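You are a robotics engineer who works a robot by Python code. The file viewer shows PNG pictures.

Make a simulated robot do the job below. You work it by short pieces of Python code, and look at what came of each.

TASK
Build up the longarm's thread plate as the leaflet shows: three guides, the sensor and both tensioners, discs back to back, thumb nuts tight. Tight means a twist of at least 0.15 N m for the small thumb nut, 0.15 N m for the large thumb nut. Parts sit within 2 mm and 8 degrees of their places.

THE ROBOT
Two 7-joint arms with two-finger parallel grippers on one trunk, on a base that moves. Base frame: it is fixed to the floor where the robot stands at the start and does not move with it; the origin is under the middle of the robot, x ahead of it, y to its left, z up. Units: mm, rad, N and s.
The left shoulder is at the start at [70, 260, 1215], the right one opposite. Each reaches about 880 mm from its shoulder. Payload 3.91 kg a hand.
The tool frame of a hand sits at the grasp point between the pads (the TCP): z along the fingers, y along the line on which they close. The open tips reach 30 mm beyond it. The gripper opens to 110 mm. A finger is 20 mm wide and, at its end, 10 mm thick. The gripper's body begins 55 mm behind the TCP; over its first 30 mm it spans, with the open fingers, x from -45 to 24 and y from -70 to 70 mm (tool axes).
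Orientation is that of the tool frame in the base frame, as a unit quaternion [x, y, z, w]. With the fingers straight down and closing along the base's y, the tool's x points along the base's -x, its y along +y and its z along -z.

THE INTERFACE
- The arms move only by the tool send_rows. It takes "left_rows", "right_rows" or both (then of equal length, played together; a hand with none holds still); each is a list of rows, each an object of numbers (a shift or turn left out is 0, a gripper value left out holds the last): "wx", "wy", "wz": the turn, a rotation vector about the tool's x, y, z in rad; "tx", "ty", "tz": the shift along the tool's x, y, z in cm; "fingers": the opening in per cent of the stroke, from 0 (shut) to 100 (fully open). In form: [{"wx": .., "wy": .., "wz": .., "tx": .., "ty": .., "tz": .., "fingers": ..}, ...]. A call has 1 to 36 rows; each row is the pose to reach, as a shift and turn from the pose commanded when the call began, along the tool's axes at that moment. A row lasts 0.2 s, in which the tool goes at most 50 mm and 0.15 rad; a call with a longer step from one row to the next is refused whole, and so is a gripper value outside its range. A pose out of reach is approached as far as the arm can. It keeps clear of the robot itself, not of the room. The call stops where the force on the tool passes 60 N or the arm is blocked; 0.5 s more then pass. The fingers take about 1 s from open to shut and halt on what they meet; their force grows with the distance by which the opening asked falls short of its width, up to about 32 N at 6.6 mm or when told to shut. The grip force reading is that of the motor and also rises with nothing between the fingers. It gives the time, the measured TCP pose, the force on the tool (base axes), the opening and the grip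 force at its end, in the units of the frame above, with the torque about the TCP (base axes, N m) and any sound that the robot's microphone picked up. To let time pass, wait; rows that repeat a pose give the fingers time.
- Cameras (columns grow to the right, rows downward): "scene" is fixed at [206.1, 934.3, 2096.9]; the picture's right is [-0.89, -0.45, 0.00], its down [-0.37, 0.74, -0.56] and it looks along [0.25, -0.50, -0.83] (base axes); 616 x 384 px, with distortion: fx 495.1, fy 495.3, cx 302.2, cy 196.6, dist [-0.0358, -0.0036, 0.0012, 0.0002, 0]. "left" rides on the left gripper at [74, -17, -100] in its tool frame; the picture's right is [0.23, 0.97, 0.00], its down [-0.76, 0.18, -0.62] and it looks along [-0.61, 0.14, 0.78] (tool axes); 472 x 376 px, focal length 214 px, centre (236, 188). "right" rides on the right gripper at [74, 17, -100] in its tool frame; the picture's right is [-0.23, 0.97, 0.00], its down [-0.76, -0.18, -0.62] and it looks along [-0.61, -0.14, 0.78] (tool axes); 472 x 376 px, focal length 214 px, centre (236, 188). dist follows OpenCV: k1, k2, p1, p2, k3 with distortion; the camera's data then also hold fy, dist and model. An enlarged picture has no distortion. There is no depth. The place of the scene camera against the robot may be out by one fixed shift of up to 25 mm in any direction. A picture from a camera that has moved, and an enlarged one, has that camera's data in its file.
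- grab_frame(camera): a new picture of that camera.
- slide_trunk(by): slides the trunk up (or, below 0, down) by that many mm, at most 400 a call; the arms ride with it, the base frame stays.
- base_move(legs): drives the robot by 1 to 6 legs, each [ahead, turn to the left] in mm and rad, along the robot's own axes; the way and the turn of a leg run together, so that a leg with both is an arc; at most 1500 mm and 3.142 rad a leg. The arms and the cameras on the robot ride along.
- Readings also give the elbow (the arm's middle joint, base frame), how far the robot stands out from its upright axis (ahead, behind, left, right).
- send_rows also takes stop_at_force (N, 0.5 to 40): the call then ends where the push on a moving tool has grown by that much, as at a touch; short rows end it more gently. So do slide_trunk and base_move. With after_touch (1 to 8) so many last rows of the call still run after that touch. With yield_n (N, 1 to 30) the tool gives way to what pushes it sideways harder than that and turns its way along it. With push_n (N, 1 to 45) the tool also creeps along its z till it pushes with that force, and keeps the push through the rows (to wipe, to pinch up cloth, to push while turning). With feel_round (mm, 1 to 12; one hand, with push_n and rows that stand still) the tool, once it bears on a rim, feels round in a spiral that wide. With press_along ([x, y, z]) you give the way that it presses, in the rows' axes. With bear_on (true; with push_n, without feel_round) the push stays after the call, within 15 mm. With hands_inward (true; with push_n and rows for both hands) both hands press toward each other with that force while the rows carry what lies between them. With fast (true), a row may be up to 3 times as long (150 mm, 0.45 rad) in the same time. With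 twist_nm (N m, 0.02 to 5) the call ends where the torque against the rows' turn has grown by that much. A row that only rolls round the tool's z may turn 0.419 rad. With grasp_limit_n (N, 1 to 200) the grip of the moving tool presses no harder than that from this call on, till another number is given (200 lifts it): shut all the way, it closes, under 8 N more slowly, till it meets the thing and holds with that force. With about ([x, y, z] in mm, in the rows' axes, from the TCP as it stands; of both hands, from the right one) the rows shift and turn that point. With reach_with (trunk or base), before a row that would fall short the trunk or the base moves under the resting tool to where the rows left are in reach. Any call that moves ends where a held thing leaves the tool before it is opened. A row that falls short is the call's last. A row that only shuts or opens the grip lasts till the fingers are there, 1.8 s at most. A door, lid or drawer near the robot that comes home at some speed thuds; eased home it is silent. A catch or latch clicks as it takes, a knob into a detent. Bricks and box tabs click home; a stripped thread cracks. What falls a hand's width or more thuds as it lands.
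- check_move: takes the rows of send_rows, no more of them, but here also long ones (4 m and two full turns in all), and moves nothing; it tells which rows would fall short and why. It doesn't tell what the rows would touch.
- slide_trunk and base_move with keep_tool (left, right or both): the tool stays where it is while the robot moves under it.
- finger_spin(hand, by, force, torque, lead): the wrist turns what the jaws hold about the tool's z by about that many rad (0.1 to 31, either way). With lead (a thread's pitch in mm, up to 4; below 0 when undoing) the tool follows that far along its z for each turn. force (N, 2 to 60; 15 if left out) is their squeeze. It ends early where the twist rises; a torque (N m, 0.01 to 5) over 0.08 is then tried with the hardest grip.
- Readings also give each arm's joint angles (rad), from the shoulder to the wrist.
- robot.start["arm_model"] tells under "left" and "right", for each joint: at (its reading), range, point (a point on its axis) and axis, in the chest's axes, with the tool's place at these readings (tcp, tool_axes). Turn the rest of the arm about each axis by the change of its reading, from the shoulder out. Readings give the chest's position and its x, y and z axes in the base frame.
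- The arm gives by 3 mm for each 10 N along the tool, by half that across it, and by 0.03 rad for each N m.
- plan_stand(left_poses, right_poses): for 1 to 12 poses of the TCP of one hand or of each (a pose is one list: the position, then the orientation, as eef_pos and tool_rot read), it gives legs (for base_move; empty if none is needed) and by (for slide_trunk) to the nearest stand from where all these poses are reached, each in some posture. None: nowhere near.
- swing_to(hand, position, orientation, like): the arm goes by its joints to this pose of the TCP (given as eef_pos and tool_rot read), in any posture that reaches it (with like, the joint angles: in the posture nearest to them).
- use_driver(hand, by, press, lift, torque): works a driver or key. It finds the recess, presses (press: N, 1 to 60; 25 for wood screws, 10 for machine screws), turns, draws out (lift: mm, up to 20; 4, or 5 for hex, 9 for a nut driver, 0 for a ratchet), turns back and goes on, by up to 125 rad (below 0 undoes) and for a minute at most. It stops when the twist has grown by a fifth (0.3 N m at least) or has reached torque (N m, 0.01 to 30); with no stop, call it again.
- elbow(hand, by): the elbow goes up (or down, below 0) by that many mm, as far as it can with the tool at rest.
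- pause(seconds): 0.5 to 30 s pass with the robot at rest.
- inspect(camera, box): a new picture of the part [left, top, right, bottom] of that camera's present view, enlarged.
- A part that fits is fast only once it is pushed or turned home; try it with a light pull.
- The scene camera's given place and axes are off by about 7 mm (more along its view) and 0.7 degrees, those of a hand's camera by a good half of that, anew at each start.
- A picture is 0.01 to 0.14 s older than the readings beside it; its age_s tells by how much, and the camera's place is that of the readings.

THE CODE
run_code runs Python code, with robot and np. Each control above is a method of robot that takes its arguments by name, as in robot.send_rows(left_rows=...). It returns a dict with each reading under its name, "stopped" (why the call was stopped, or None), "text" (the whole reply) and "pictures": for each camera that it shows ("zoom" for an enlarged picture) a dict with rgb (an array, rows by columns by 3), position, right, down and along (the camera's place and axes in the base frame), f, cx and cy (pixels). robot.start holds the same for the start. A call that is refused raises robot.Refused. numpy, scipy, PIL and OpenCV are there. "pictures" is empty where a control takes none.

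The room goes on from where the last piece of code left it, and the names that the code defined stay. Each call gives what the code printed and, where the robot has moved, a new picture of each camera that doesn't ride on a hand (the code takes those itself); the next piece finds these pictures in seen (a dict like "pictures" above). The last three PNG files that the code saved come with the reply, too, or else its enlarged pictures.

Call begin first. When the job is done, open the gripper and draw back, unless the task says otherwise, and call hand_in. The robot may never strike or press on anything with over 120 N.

Request:
begin()

```text
The code runs in /workdir/runs/start0.
t: 0.0
left_eef_pos: [350.3, 490.5, 1111.4]
left_tool_rot: [0.001, 1.0, 0.0, 0.0]
left_wrist_force: [0.5, 0.3, 0.1]
left_wrist_torque: [0.0, 0.01, -0.01]
left_grip_width: 110.1
left_finger_force: 0.1
left_joint angles: [-0.115, 2.161, 0.161, 2.182, -1.223, 0.482, 2.351]
left_elbow: [127.7, 572.0, 1426.1]
right_eef_pos: [314.9, 45.1, 1241.3]
right_tool_rot: [-0.001, 1.0, 0.0, 0.001]
right_wrist_force: [0.1, -0.3, 0.9]
right_wrist_torque: [0.01, 0.0, 0.01]
right_grip_width: 109.8
right_finger_force: 0.0
right_joint angles: [2.498, -0.037, -1.548, 1.874, -1.171, 0.859, -2.604]
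right_elbow: [298.7, -217.6, 1515.6]
trunk travel left (down, up): [-725.0, 215.0]
robot x, y, heading: [-0.7, 1.7, 0.001]
stands out: [405.0, 284.0, 656.0, 323.0]
chest position: [0.1, 1.6, 1214.8]
chest axes: [[1.0, 0.0, -0.0001], [0.0, 1.0, -0.0002], [0.0001, 0.0002, 1.0]]
at 0 s; pictures: scene
```

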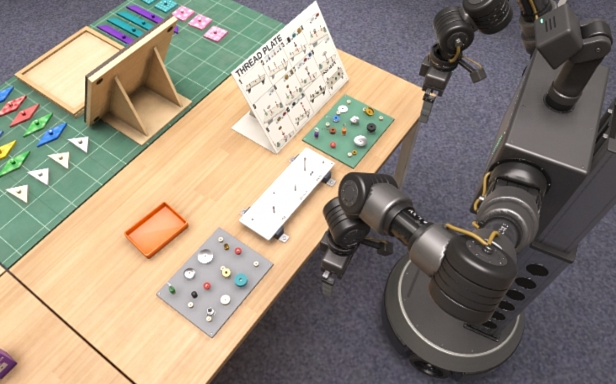

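```python
print(robot.start.keys())
from PIL import Image
import json
def save(p,name,s=1):
    im=Image.fromarray(np.asarray(p['rgb']).astype(np.uint8))
    if s!=1: im=im.resize((int(im.width*s),int(im.height*s)),Image.LANCZOS)
    im.save(name)
r=robot.inspect(camera='scene',box=[225,0,360,150]); print(r['text']); save(r['pictures']['zoom'],'a.png')
r=robot.grab_frame(camera='left'); print(r['text']); save(r['pictures']['left'],'b.png',2)
r=robot.grab_frame(camera='right'); print(r['text']); save(r['pictures']['right'],'c.png',2)
print({k:v for k,v in r['pictures']['right'].items() if k!='rgb'})
print(robot.start['arm_model'])
```

```text
dict_keys(['stopped', 'text', 't', 'left_eef_pos', 'left_tool_rot', 'left_wrist_force', 'left_wrist_torque', 'left_grip_width', 'left_finger_force', 'left_joint angles', 'left_elbow', 'right_eef_pos', 'right_tool_rot', 'right_wrist_force', 'right_wrist_torque', 'right_grip_width', 'right_finger_force', 'right_joint angles', 'right_elbow', 'trunk travel left (down, up)', 'robot x, y, heading', 'stands out', 'chest position', 'chest axes', 'pictures', 'arm_model'])
2.54 times; it has an f, cx and cy of its own
taken
taken
{'position': array([ 240.4,   62.6, 1341.3]), 'right': array([ 0.2261,  0.9741, -0.    ]), 'down': array([ 0.7622, -0.1768,  0.6227]), 'along': array([ 0.6066, -0.1408, -0.7825]), 'f': 214.4, 'cx': 236.0, 'cy': 188.0, 'age_s': 0.029}
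{'left': {'at': [-0.11502, 2.16159, 0.16057, 2.18149, -1.22295, 0.48241, 2.35166], 'range': [[-1.15192, 2.96706], [-0.40143, 2.56563], [-2.56563, 2.56563], [0.03491, 2.51327], [-1.46608, 1.46608], [-2.00713, 2.00713], [-3.00197, 3.00197]], 'point': [[69.9, 187.5, 0.1], [69.9, 259.9, 0.1], [77.1, 354.1, 63.0], [124.9, 571.3, 210.2], [325.1, 463.4, 154.5], [350.4, 488.9, 85.8], [350.4, 489.0, 30.8]], 'axis': [[0.0, -1.0, -0.0002], [0.9934, 0.0, -0.1146], [-0.0638, -0.8304, -0.5535], [0.0649, 0.55, -0.8326], [-0.6234, -0.6292, -0.4642], [-0.7104, 0.7038, 0.0001], [-0.0002, -0.0003, 1.0]], 'slides': [False, False, False, False, False, False, False], 'tcp': [350.4, 489.0, -104.2], 'tool_axes': [[-1.0, 0.0, -0.0002], [0.0, 1.0, 0.0003], [0.0002, 0.0003, -1.0]]}, 'right': {'at': [2.49739, -0.03735, -1.54776, 1.87431, -1.17059, 0.85923, -2.60455], 'range': [[-1.15192, 2.96706], [-0.40143, 2.56563], [-2.56563, 2.56563], [0.03491, 2.51327], [-1.46608, 1.46608], [-2.00713, 2.00713], [-3.00197, 3.00197]], 'point': [[69.9, -188.1, 0.0], [69.9, -260.4, 0.0], [138.0, -256.2, 90.7], [295.6, -215.4, 301.9], [262.4, 13.6, 266.5], [312.8, 43.7, 215.9], [312.8, 43.8, 160.9]], 'axis': [[0.0, -1.0, -0.0002], [0.7997, 0.0001, -0.6004], [0.6, 0.0371, 0.7991], [-0.7989, -0.0232, 0.601], [0.5604, 0.334, 0.7579], [-0.5124, 0.8588, 0.0004], [0.0006, 0.0008, -1.0]], 'slides': [False, False, False, False, False, False, False], 'tcp': [312.9, 43.9, 25.9], 'tool_axes': [[-1.0, -0.001, -0.0006], [-0.001, 1.0, 0.0008], [0.0006, 0.0008, -1.0]]}}
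at 0 s; pictures: a.png, b.png, c.png
```

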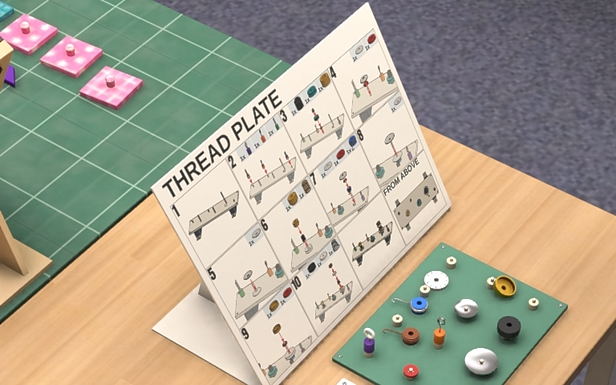

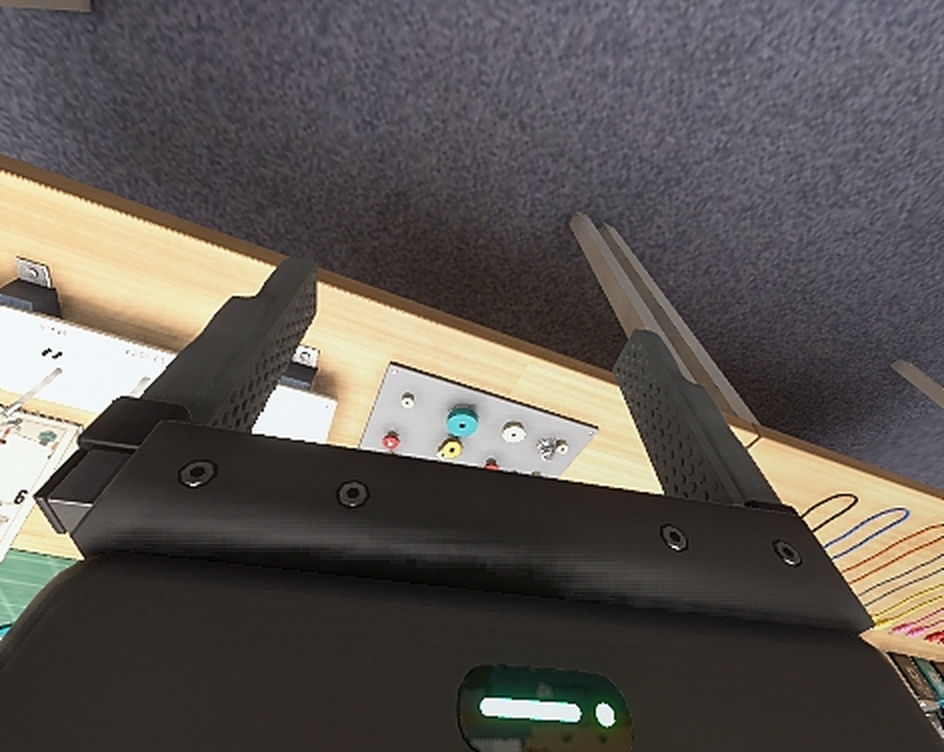

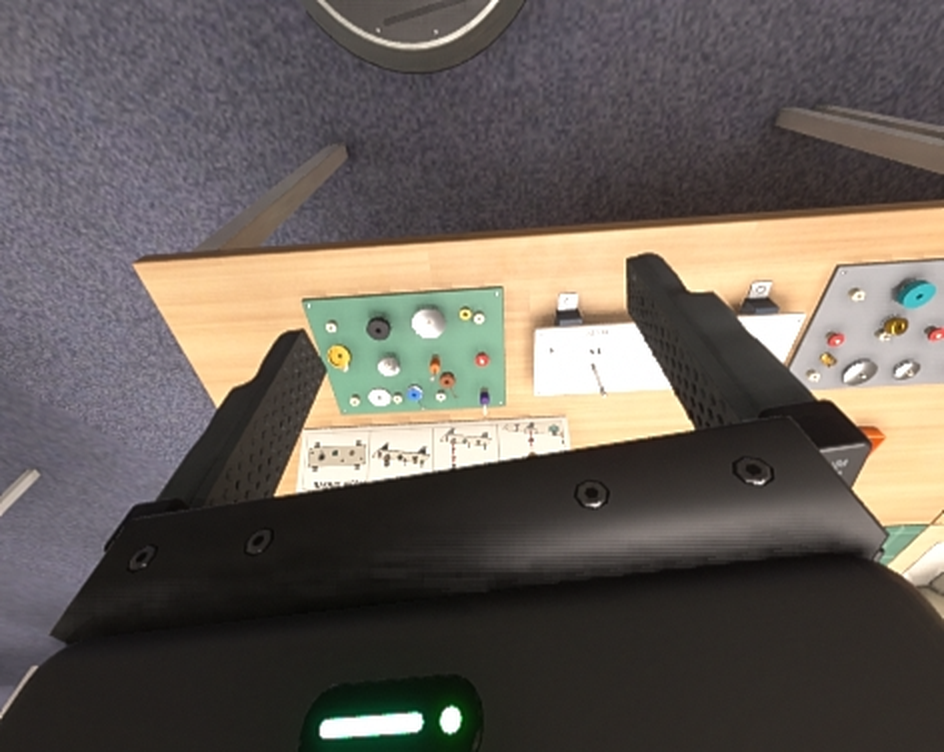

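```python
import cv2, time
from scipy.spatial.transform import Rotation as Rot
def ray(p,u,v):
    f=p['f']; fy=p.get('fy',f)
    x=(u-p['cx'])/f; y=(v-p['cy'])/fy
    if 'dist' in p and p['dist'] is not None:
        K=np.array([[f,0,p['cx']],[0,fy,p['cy']],[0,0,1.]])
        x,y=cv2.undistortPoints(np.array([[[u,v]]],float),K,np.array(p['dist'],float)).ravel()
    d=np.array(p['right'])*x+np.array(p['down'])*y+np.array(p['along'])
    return np.array(p['position'],float),d/np.linalg.norm(d)
def onz(p,u,v,z):
    o,d=ray(p,u,v); return o+d*(z-o[2])/d[2]
def proj(p,X):
    d=np.array(X,float)-np.array(p['position'])
    M=np.array([p['right'],p['down'],p['along']]).T
    c=np.linalg.solve(M,d.T).T
    return np.stack([p['cx']+p['f']*c[...,0]/c[...,2],p['cy']+p.get('fy',p['f'])*c[...,1]/c[...,2]],-1)
def tri(obs):
    A=np.zeros((3,3));b=np.zeros(3);rs=[]
    for p,u,v in obs:
        o,d=ray(p,u,v);M=np.eye(3)-np.outer(d,d);A+=M;b+=M@o;rs.append((M,o))
    X=np.linalg.solve(A,b)
    return X,[float(np.linalg.norm(M@(X-o))) for M,o in rs]
np.set_printoptions(precision=2,suppress=True,linewidth=160)
S=robot.start['pictures']['scene']; print({k:v for k,v in S.items() if k!='rgb'})
Rr=robot.grab_frame(camera='right')['pictures']['right']
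for n,s,r in [('green near left',(353,167),(502/2,287/2)),('green near right',(395,119),(303/2,299/2)),('table corner',(424,96),(136/2,264/2)),('green far left',(302,140),(506/2,405/2)),('green far right',(343,94),(342/2,414/2)),('plate nr',(334,163),(535/2,329/2)),('plate fr',(307,148),(535/2,395/2)),('plate nl',(268,239),(805/2,314/2))]:
    print(n,tri([(S,*s),(Rr,*r)]))
r=robot.inspect(camera='scene',box=[230,130,350,250]);  save(r['pictures']['zoom'],'a.png',1.5)
r=robot.inspect(camera='scene',box=[150,220,280,340]);  save(r['pictures']['zoom'],'b.png',1.5)
r=robot.inspect(camera='scene',box=[295,90,400,170]);  save(r['pictures']['zoom'],'c.png',1.5)
```

```text
{'position': array([ 206.1,  934.3, 2096.9]), 'right': array([-0.89, -0.45,  0.  ]), 'down': array([-0.37,  0.74, -0.56]), 'along': array([ 0.25, -0.5 , -0.83]), 'f': 495.1, 'cx': 302.2, 'cy': 196.6, 'fy': 495.3, 'dist': array([-0.04, -0.  ,  0.  ,  0.  ,  0.  ]), 'model': 'radial', 'age_s': 0.039}
green near left (array([478.83,  42.08, 889.15]), [7.7530560933645445, 7.753056093364489])
green near right (array([ 430.85, -179.83,  912.2 ]), [8.18004496695923, 8.180044966959407])
table corner (array([ 400.83, -497.2 ,  740.99]), [16.387570103060217, 16.38757010306039])
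green far left (array([671.96,  11.02, 879.04]), [8.013888579463798, 8.013888579463616])
green far right (array([ 641.5 , -239.42,  872.88]), [10.96247431536912, 10.962474315369018])
plate nr (array([531.41,  70.6 , 909.92]), [8.109637147093773, 8.109637147093899])
plate fr (array([631.83,  56.26, 911.55]), [6.737577529985777, 6.7375775299858365])
plate nl (array([585.66, 385.  , 902.54]), [6.257622117084403, 6.257622117084254])
at 0 s; pictures: a.png, b.png, c.png
```

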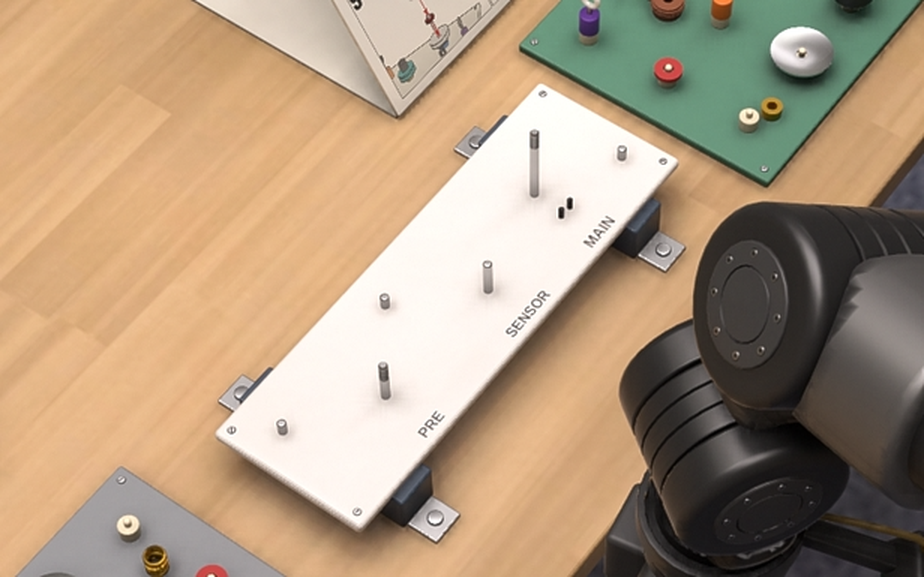

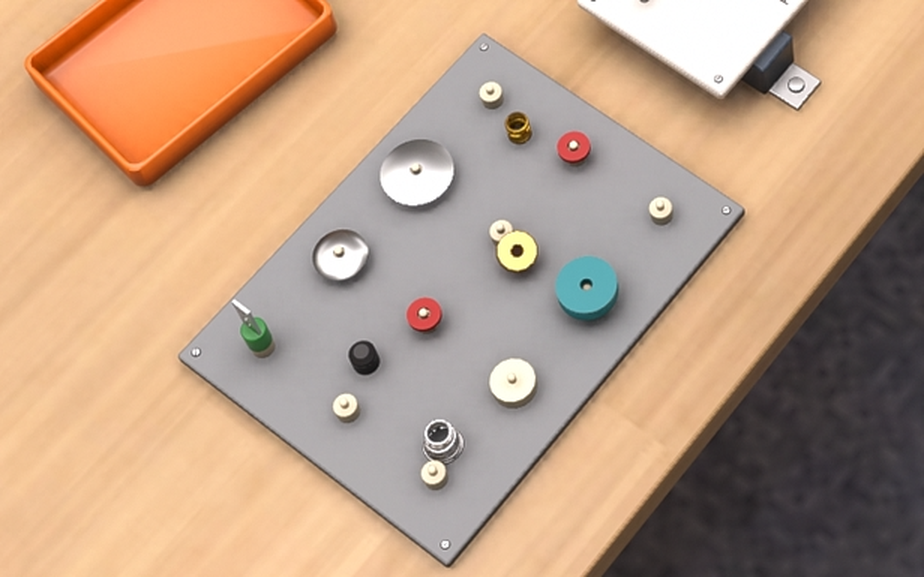

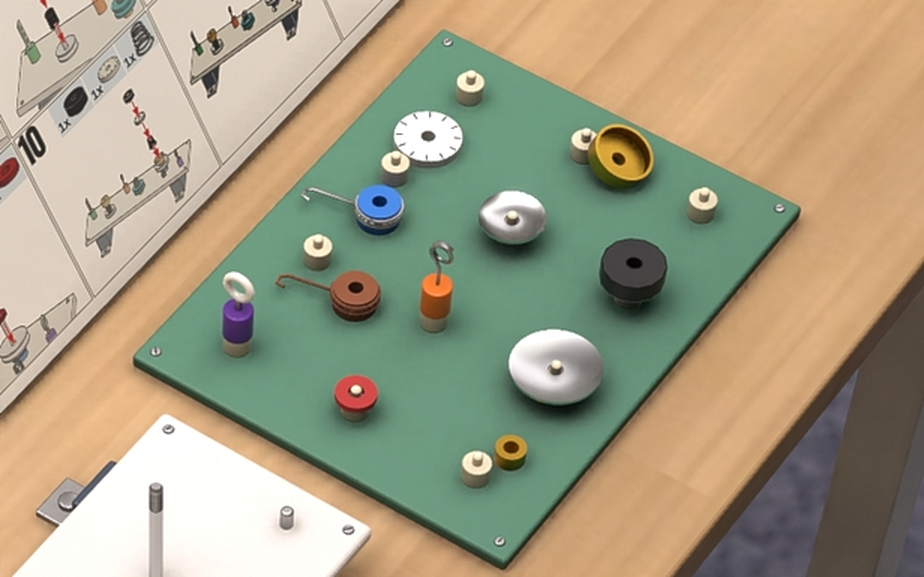

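```python
for n,s in [('bl',(276,153)),('br',(351,82))]: print(n,onz(S,*s,875))
bl=onz(S,276,153,875);br=onz(S,351,82,875)
e=(br-bl)/np.linalg.norm(br-bl)
for b,s in [(bl,(231,74)),(br,(319,1))]:
    o,d=ray(S,*s); t=((b-o)@e)/(d@e); print(o+t*d)
ST=dict(robot.start)
def upd(r):
    global ST
    for k,v in r.items():
        if k not in('pictures',): ST[k]=v
    return r
def pose(h): return np.array(ST[h+'_eef_pos'],float),Rot.from_quat(ST[h+'_tool_rot'])
print(repr(ST['right_eef_pos']),repr(ST['right_tool_rot']), repr(S['right'].tolist()))
DOWN=Rot.from_quat([0,1,0,0])
def ori(yaw=0,pitch=0,roll=0):
    # yaw about base z (deg), pitch: fingers tilt forward (+x) by pitch, roll about base x
    return Rot.from_euler('z',yaw,degrees=True)*Rot.from_euler('y',-pitch,degrees=True)*Rot.from_euler('x',roll,degrees=True)*DOWN
def mkrows(h,P,R=None,step=40,rstep=0.13,fingers=None,n=None,hold=0):
    p0,R0=pose(h)
    if R is None: R=R0
    d=R0.inv().apply(np.array(P,float)-p0); w=(R0.inv()*R).as_rotvec()
    if n is None: n=int(max(1,np.ceil(np.linalg.norm(d)/step),np.ceil(np.linalg.norm(w)/rstep)))
    rows=[]
    for i in list(range(1,n+1))+[n]*hold:
        s=i/n
        r=dict(tx=d[0]*s/10,ty=d[1]*s/10,tz=d[2]*s/10,wx=w[0]*s,wy=w[1]*s,wz=w[2]*s)
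        if fingers is not None: r['fingers']=fingers
        rows.append({k:float(v) for k,v in r.items()})
    return rows
rows=mkrows('right',[480,-60,1130],ori(0,45))
print(robot.check_move(right_rows=rows)['text'])
```

```text
bl [729.51  85.64 875.  ]
br [ 647.47 -318.78  875.  ]
[ 882.42   54.62 1116.45]
[ 795.99 -348.91 1136.91]
[314.9, 45.1, 1241.3] [-0.001, 1.0, 0.0, 0.001] [-0.8919, -0.4522, 0.0]
every row is in reach
at 0 s; pictures: scene
```

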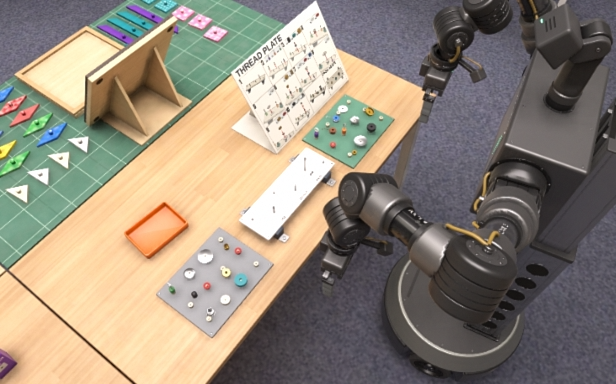

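```python
def send(h,rows,**kw):
    r=upd(robot.send_rows(**{h+'_rows':rows},**kw))
    if r['stopped']: print('STOPPED:',r['stopped'])
    return r
def go(h,P,R=None,step=40,rstep=0.13,fingers=None,n=None,hold=0,**kw):
    return send(h,mkrows(h,P,R,step,rstep,fingers,n,hold),**kw)
def st(h): 
    p,R=pose(h); print(h,'pos',p,'zaxis',np.round(R.apply([0,0,1]),3).tolist(),'yaw %.1f'%np.degrees(np.arctan2(-R.apply([1,0,0])[1],-R.apply([1,0,0])[0])),'F',ST[h+'_wrist_force'],'T',ST[h+'_wrist_torque'],'w',ST[h+'_grip_width'],'gf',ST[h+'_finger_force'],'t',ST['t'])
def grab(h): return robot.grab_frame(camera=h)['pictures'][h]
def zoom(h,box): return robot.inspect(camera=h,box=[int(b) for b in box])['pictures']['zoom']
def save(p,name,s=1,rot=False):
    im=Image.fromarray(np.asarray(p['rgb']).astype(np.uint8))
    if s!=1: im=im.resize((int(im.width*s),int(im.height*s)),Image.LANCZOS)
    if rot: im=im.rotate(180)
    im.save(name)
r=go('right',[600,-110,1150],ori(0,40)); print(r['text'])
save(grab('right'),'a.png',2,True)
```

```text
t: 2.5
left_eef_pos: [350.1, 490.9, 1111.2]
left_tool_rot: [0.001, 1.0, 0.0, 0.0]
left_wrist_force: [0.2, -0.1, -0.2]
left_wrist_torque: [0.01, -0.02, -0.01]
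left_grip_width: 110.1
left_finger_force: 0.1
left_joint angles: [-0.115, 2.161, 0.161, 2.182, -1.223, 0.482, 2.351]
left_elbow: [127.7, 572.0, 1426.1]
right_eef_pos: [600.3, -109.9, 1150.4]
right_tool_rot: [0.002, 0.94, -0.001, 0.34]
right_wrist_force: [-0.2, 0.5, -0.4]
right_wrist_torque: [-0.01, -0.02, -0.02]
right_grip_width: 109.8
right_finger_force: 0.1
right_joint angles: [2.396, 0.138, -2.278, 1.916, -0.878, -0.093, -3.011]
right_elbow: [342.0, -287.9, 1479.9]
right joints allow a turn about the tool's z of: [6.109, 0.0]
trunk travel left (down, up): [-725.0, 215.0]
robot x, y, heading: [-0.7, 1.7, 0.001]
stands out: [626.0, 284.0, 656.0, 362.0]
chest position: [-0.1, 1.6, 1215.1]
chest axes: [[1.0, 0.0001, 0.0001], [-0.0001, 1.0, -0.0002], [-0.0001, 0.0002, 1.0]]
at 2 s; pictures: scene, a.png
```

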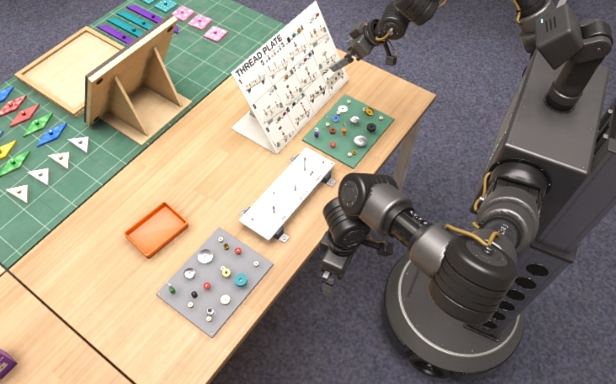

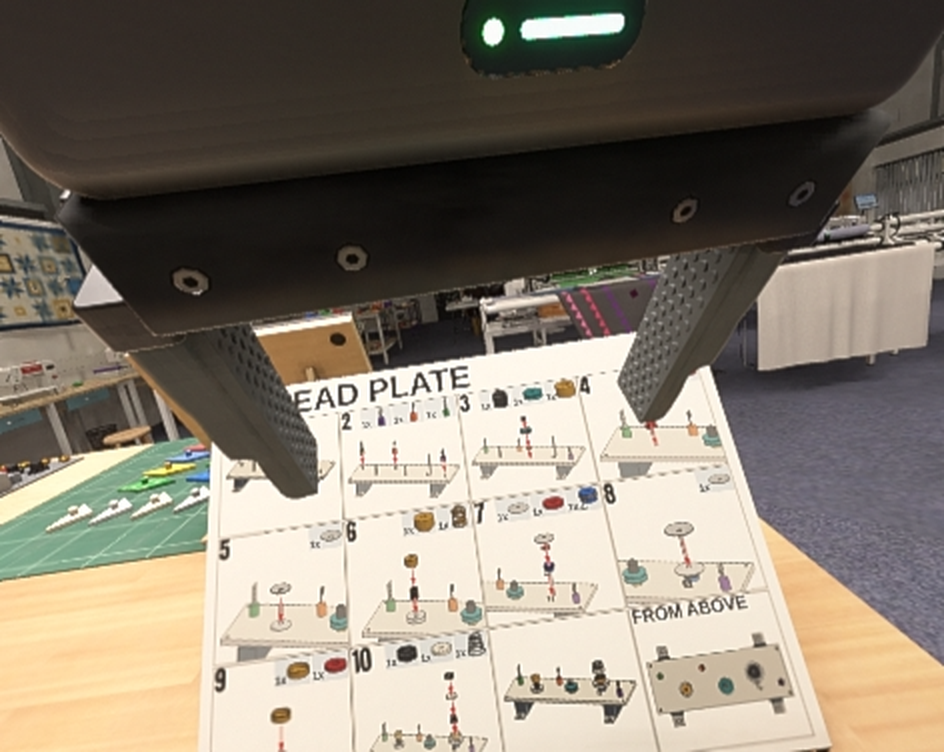

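```python
def zr(h,U0,V0,U1,V1,name,s=2):
    z=zoom(h,[472-U1/2,376-V1/2,472-U0/2,376-V0/2]); save(z,name,s,True); print(z['rgb'].shape); return z
z=zr('right',330,380,480,510,'a.png');z=zr('right',450,365,600,495,'b.png');z=zr('right',470,475,620,625,'c.png')
```

```text
(376, 472, 3)
(376, 472, 3)
(376, 472, 3)
at 2 s; pictures: a.png, b.png, c.png
```

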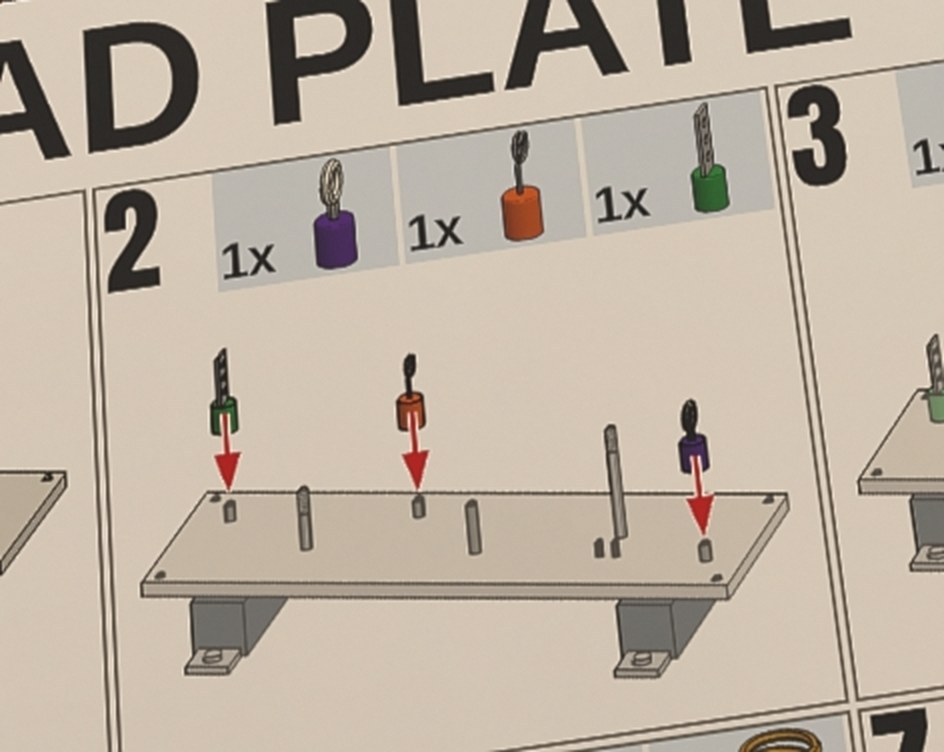

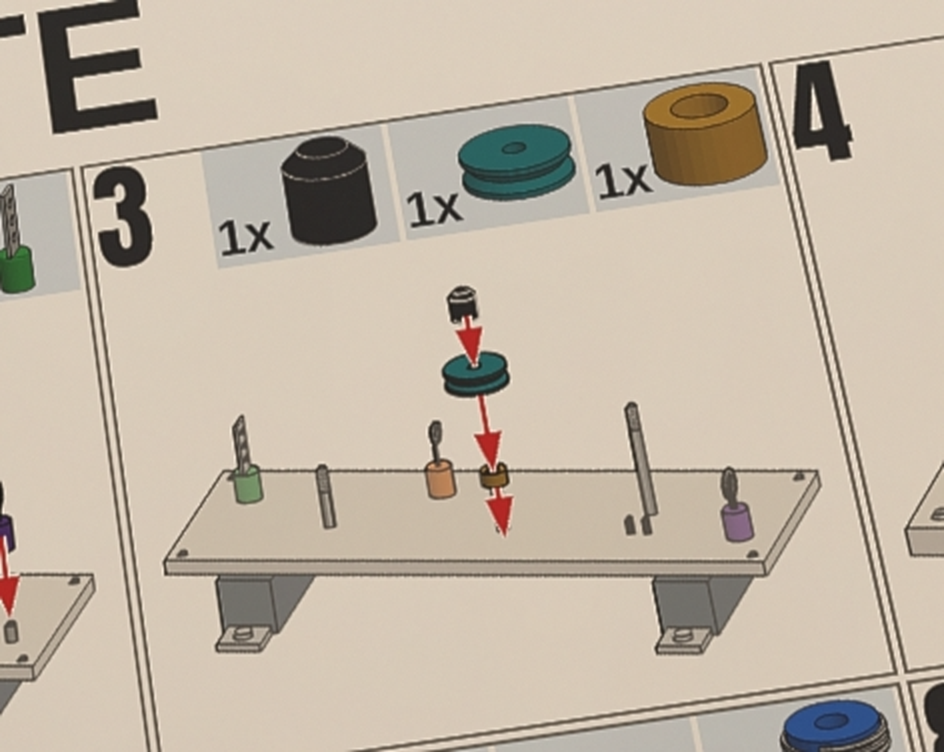

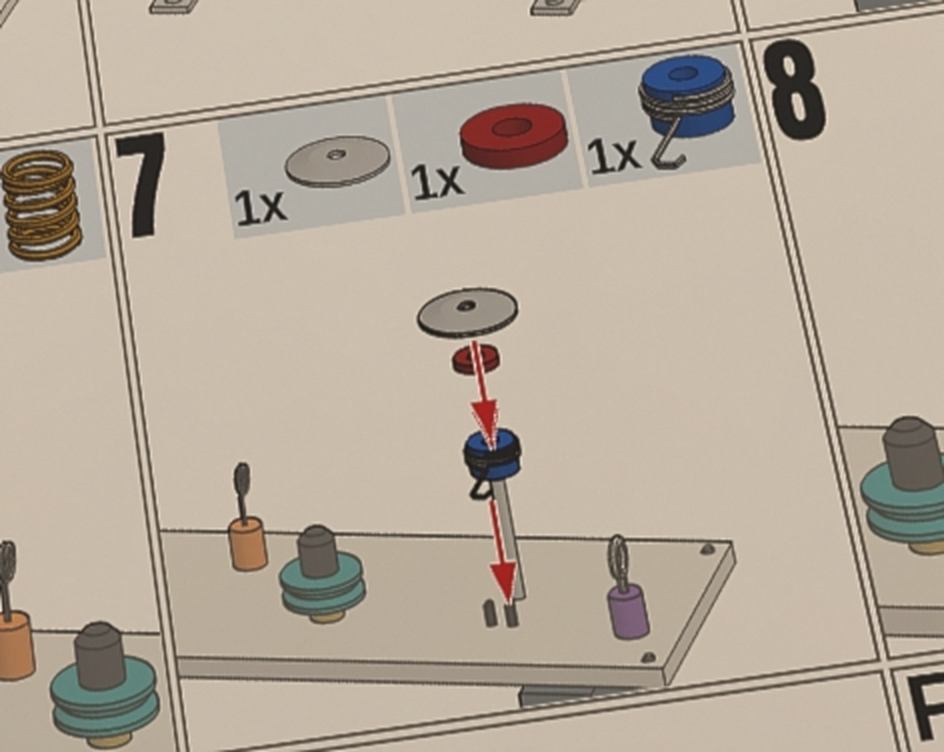

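```python
z=zr('right',205,515,360,665,'a.png');z=zr('right',335,495,490,650,'b.png');z=zr('right',600,460,760,610,'c.png')
```

```text
(376, 472, 3)
(376, 472, 3)
(376, 472, 3)
at 2 s; pictures: a.png, b.png, c.png
```

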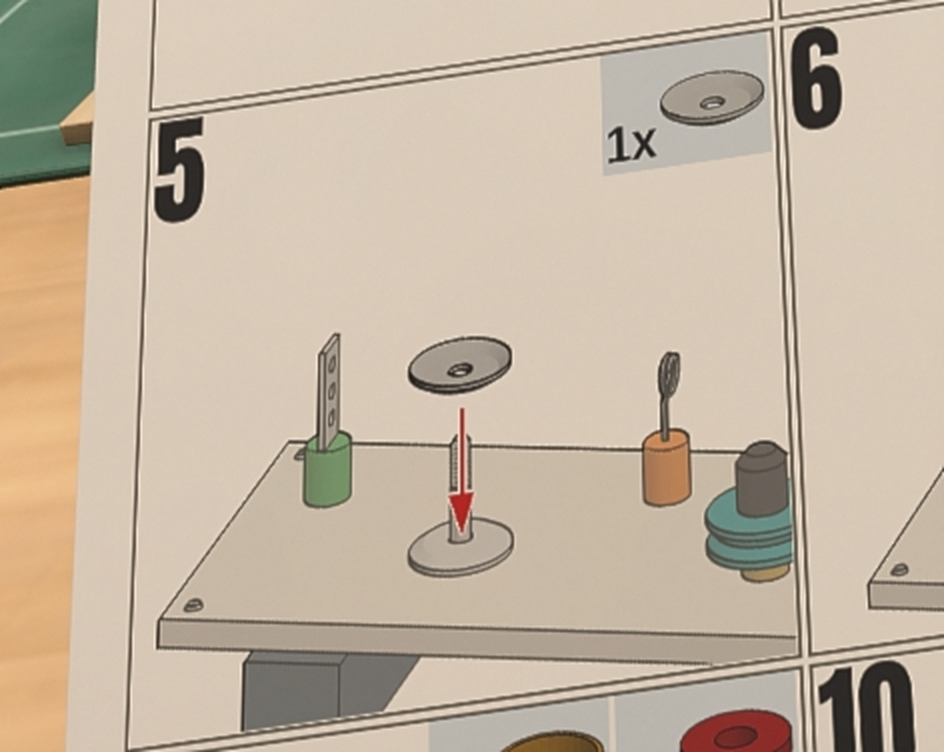

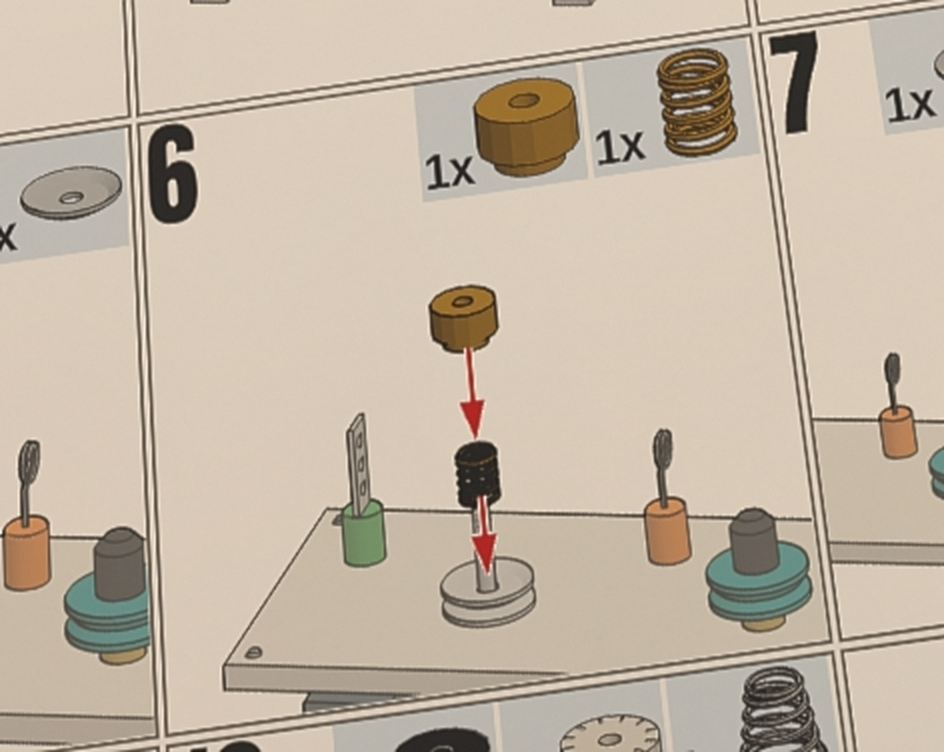

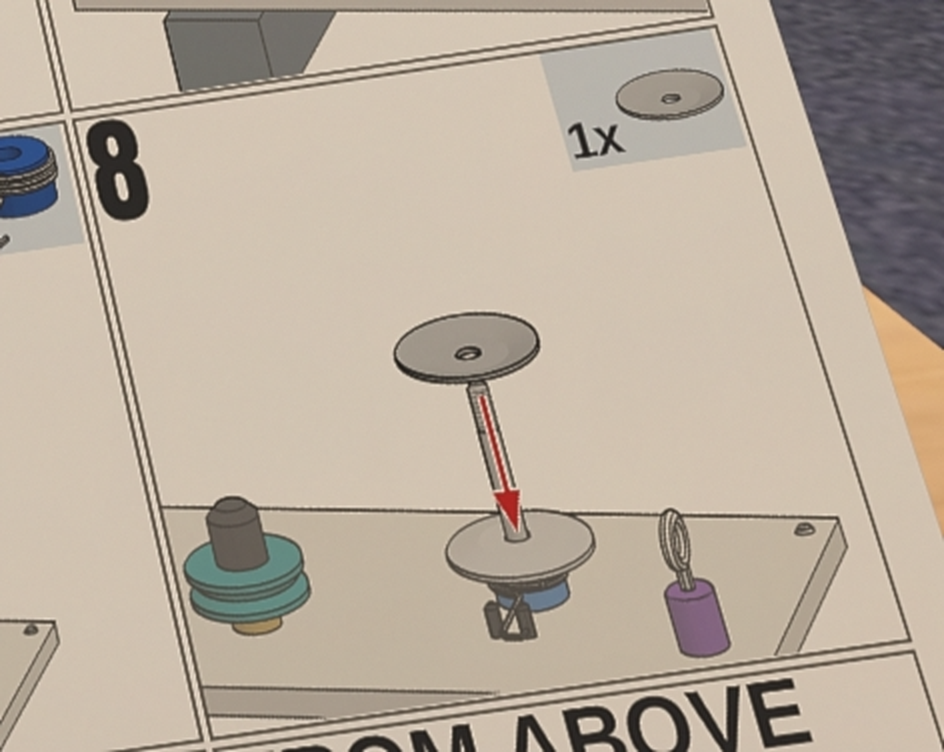

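```python
z=zr('right',495,630,645,745,'a.png');z=zr('right',635,615,795,740,'b.png');z=zr('right',345,620,505,752,'c.png')
```

```text
(376, 472, 3)
(376, 472, 3)
(376, 472, 3)
at 2 s; pictures: a.png, b.png, c.png
```

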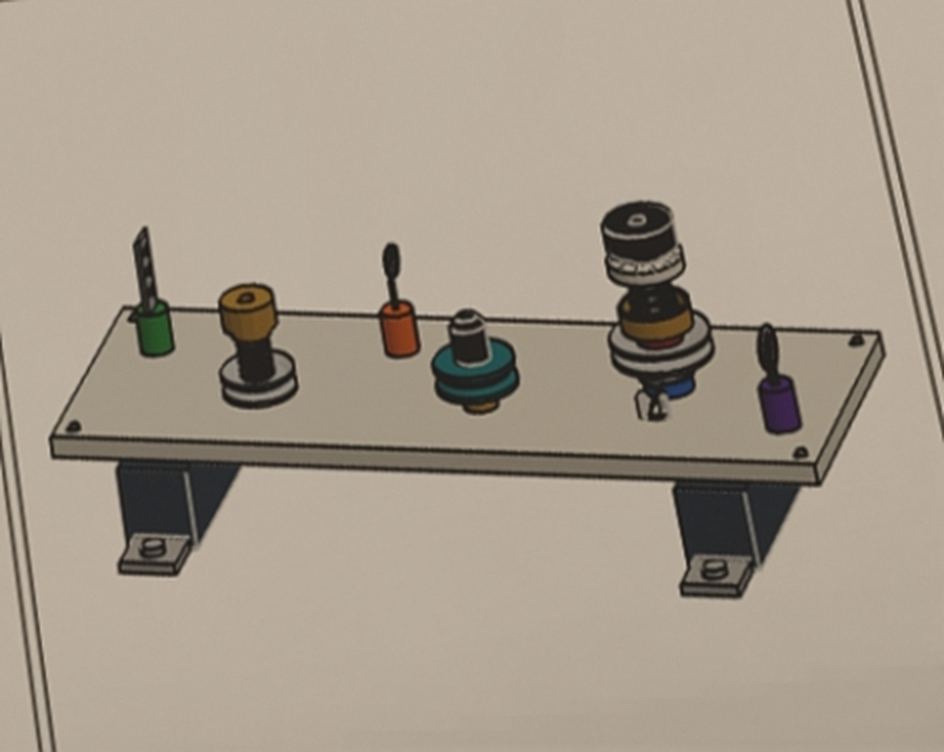

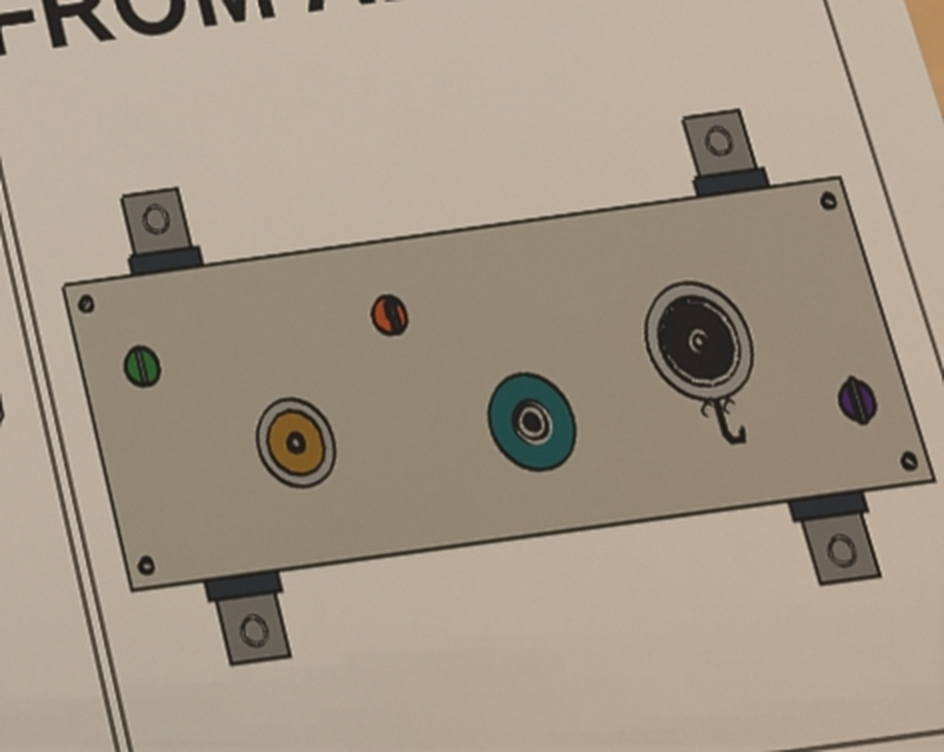

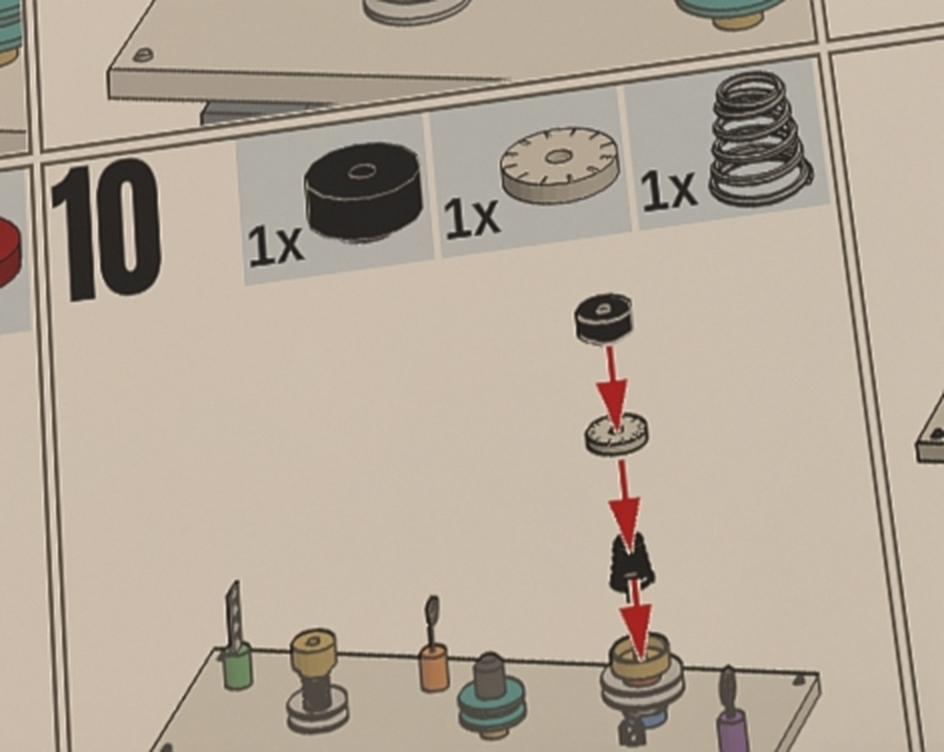

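```python
r=go('right',[610,-160,1160],ori(-5,35)); st('right'); print(ST['right_joint angles'])
save(grab('right'),'a.png',2,True)
```

```text
right pos [ 608.2 -161.7 1159.9] zaxis [0.576, -0.045, -0.816] yaw -4.8 F [1.1, 1.0, 0.7] T [-0.02, 0.01, 0.0] w 109.8 gf 0.1 t 3.3
[2.508, 0.126, -2.512, 1.883, -0.681, 0.073, -3.016]
at 3 s; pictures: scene, a.png
```

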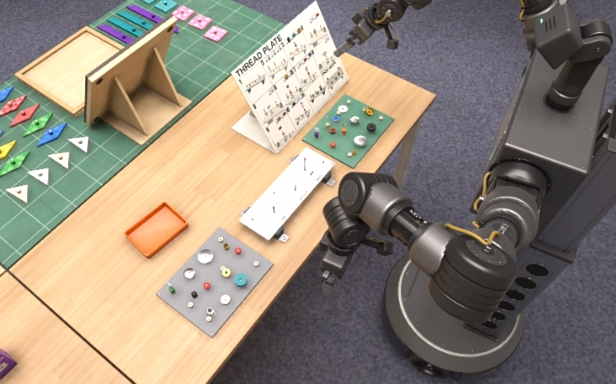

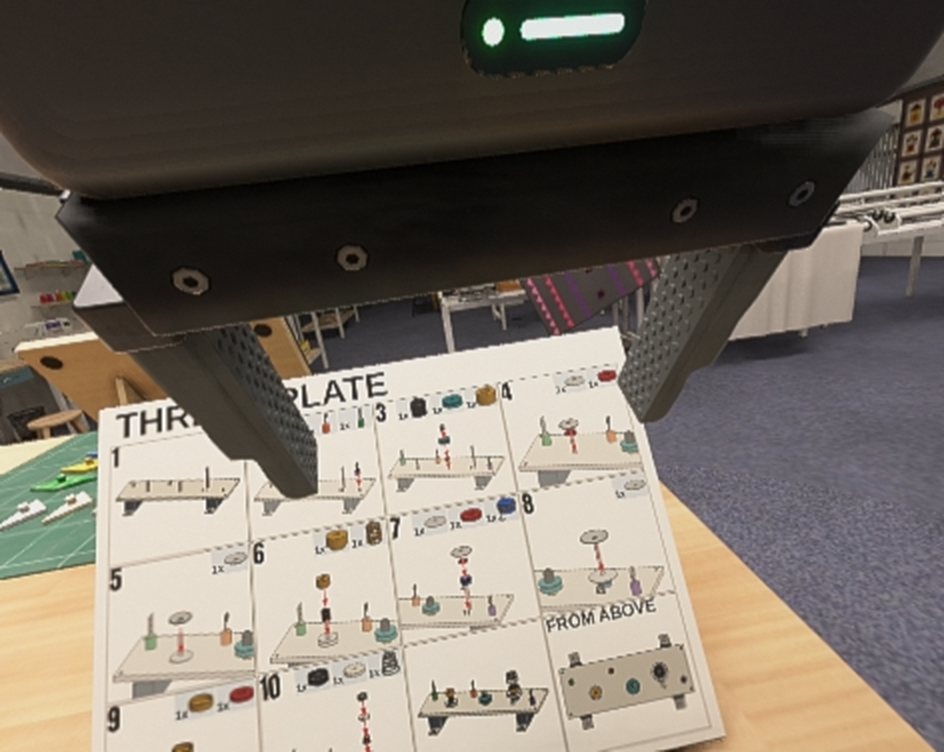

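```python
z=zr('right',495,360,645,490,'a.png');z=zr('right',100,430,255,560,'b.png')
r=go('right',[620,-50,1085],ori(-5,35)); st('right'); print(ST['right_joint angles'])
save(grab('right'),'c.png',2,True)
```

```text
(376, 472, 3)
(376, 472, 3)
right pos [ 618.7  -49.3 1083.2] zaxis [0.567, -0.054, -0.822] yaw -5.1 F [-0.1, 0.0, -1.3] T [0.01, 0.02, 0.02] w 109.8 gf 0.0 t 4.8
[2.267, -0.101, -2.353, 1.693, -0.831, 0.012, -2.88]
at 5 s; pictures: scene, a.png, b.png, c.png
```

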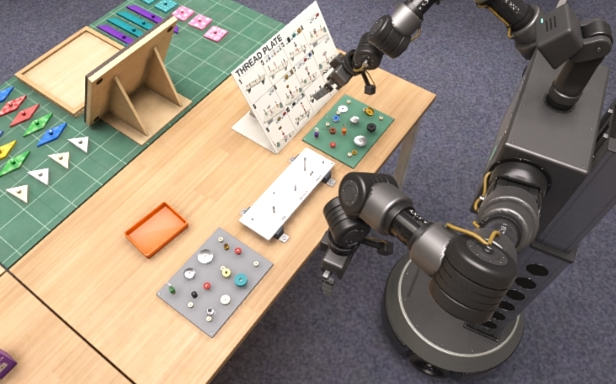

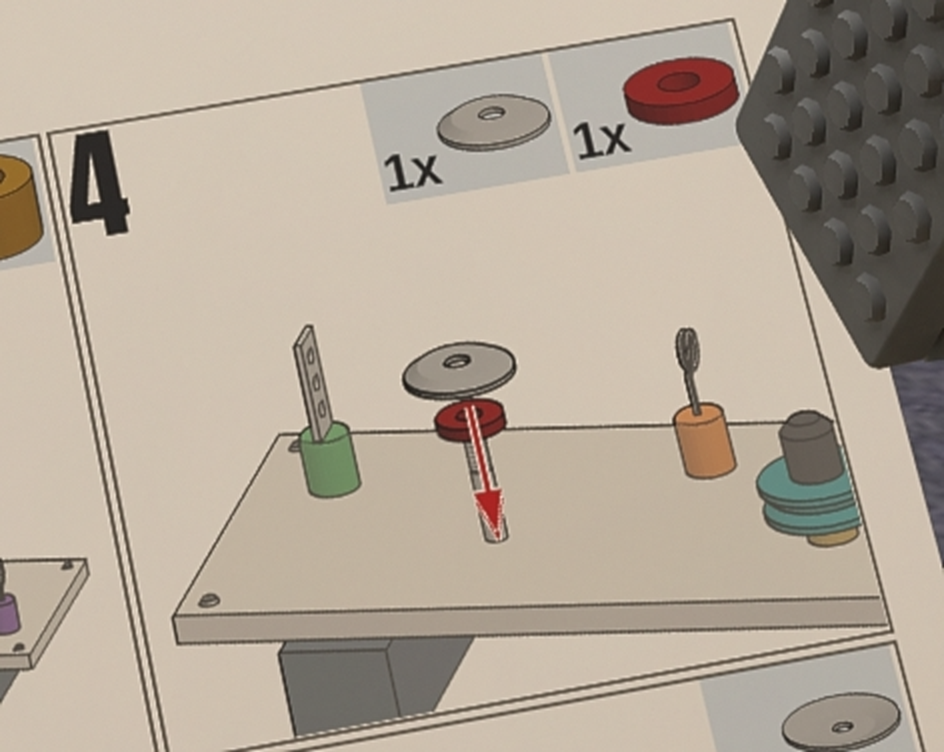

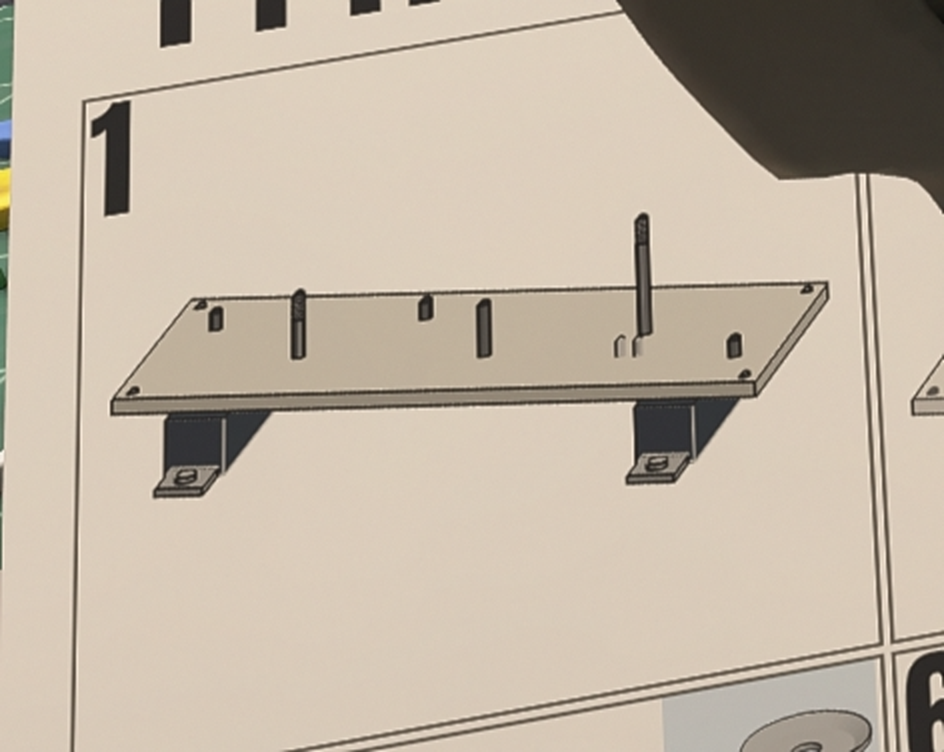

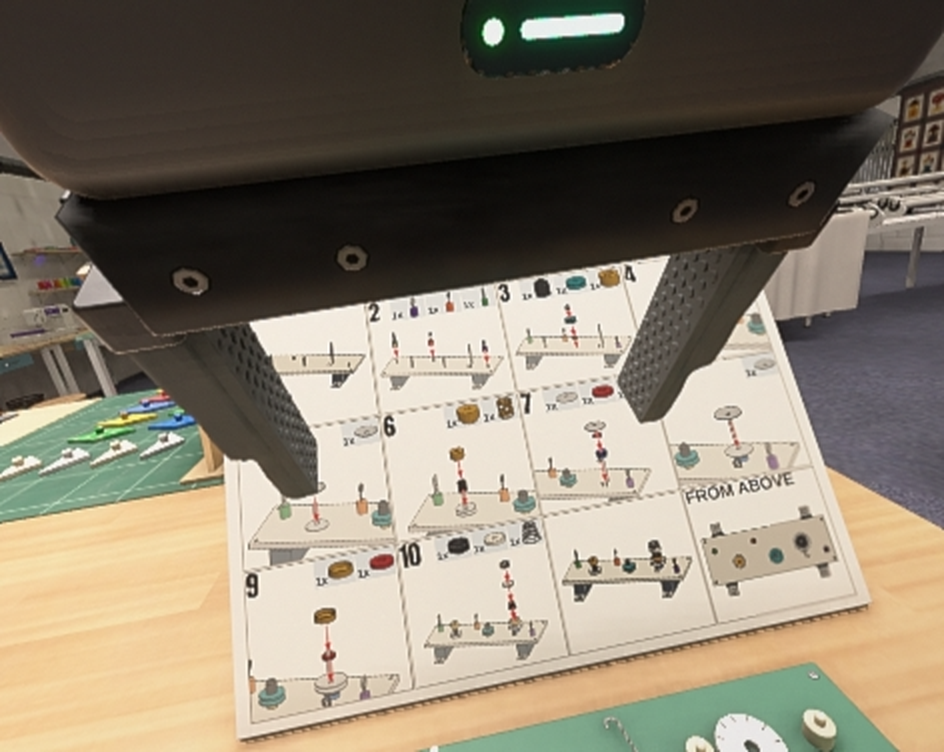

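```python
z=zr('right',235,545,420,725,'a.png');z=zr('right',690,490,850,600,'b.png');z=zr('right',400,520,570,680,'c.png')
```

```text
(376, 472, 3)
(376, 472, 3)
(376, 472, 3)
at 5 s; pictures: a.png, b.png, c.png
```

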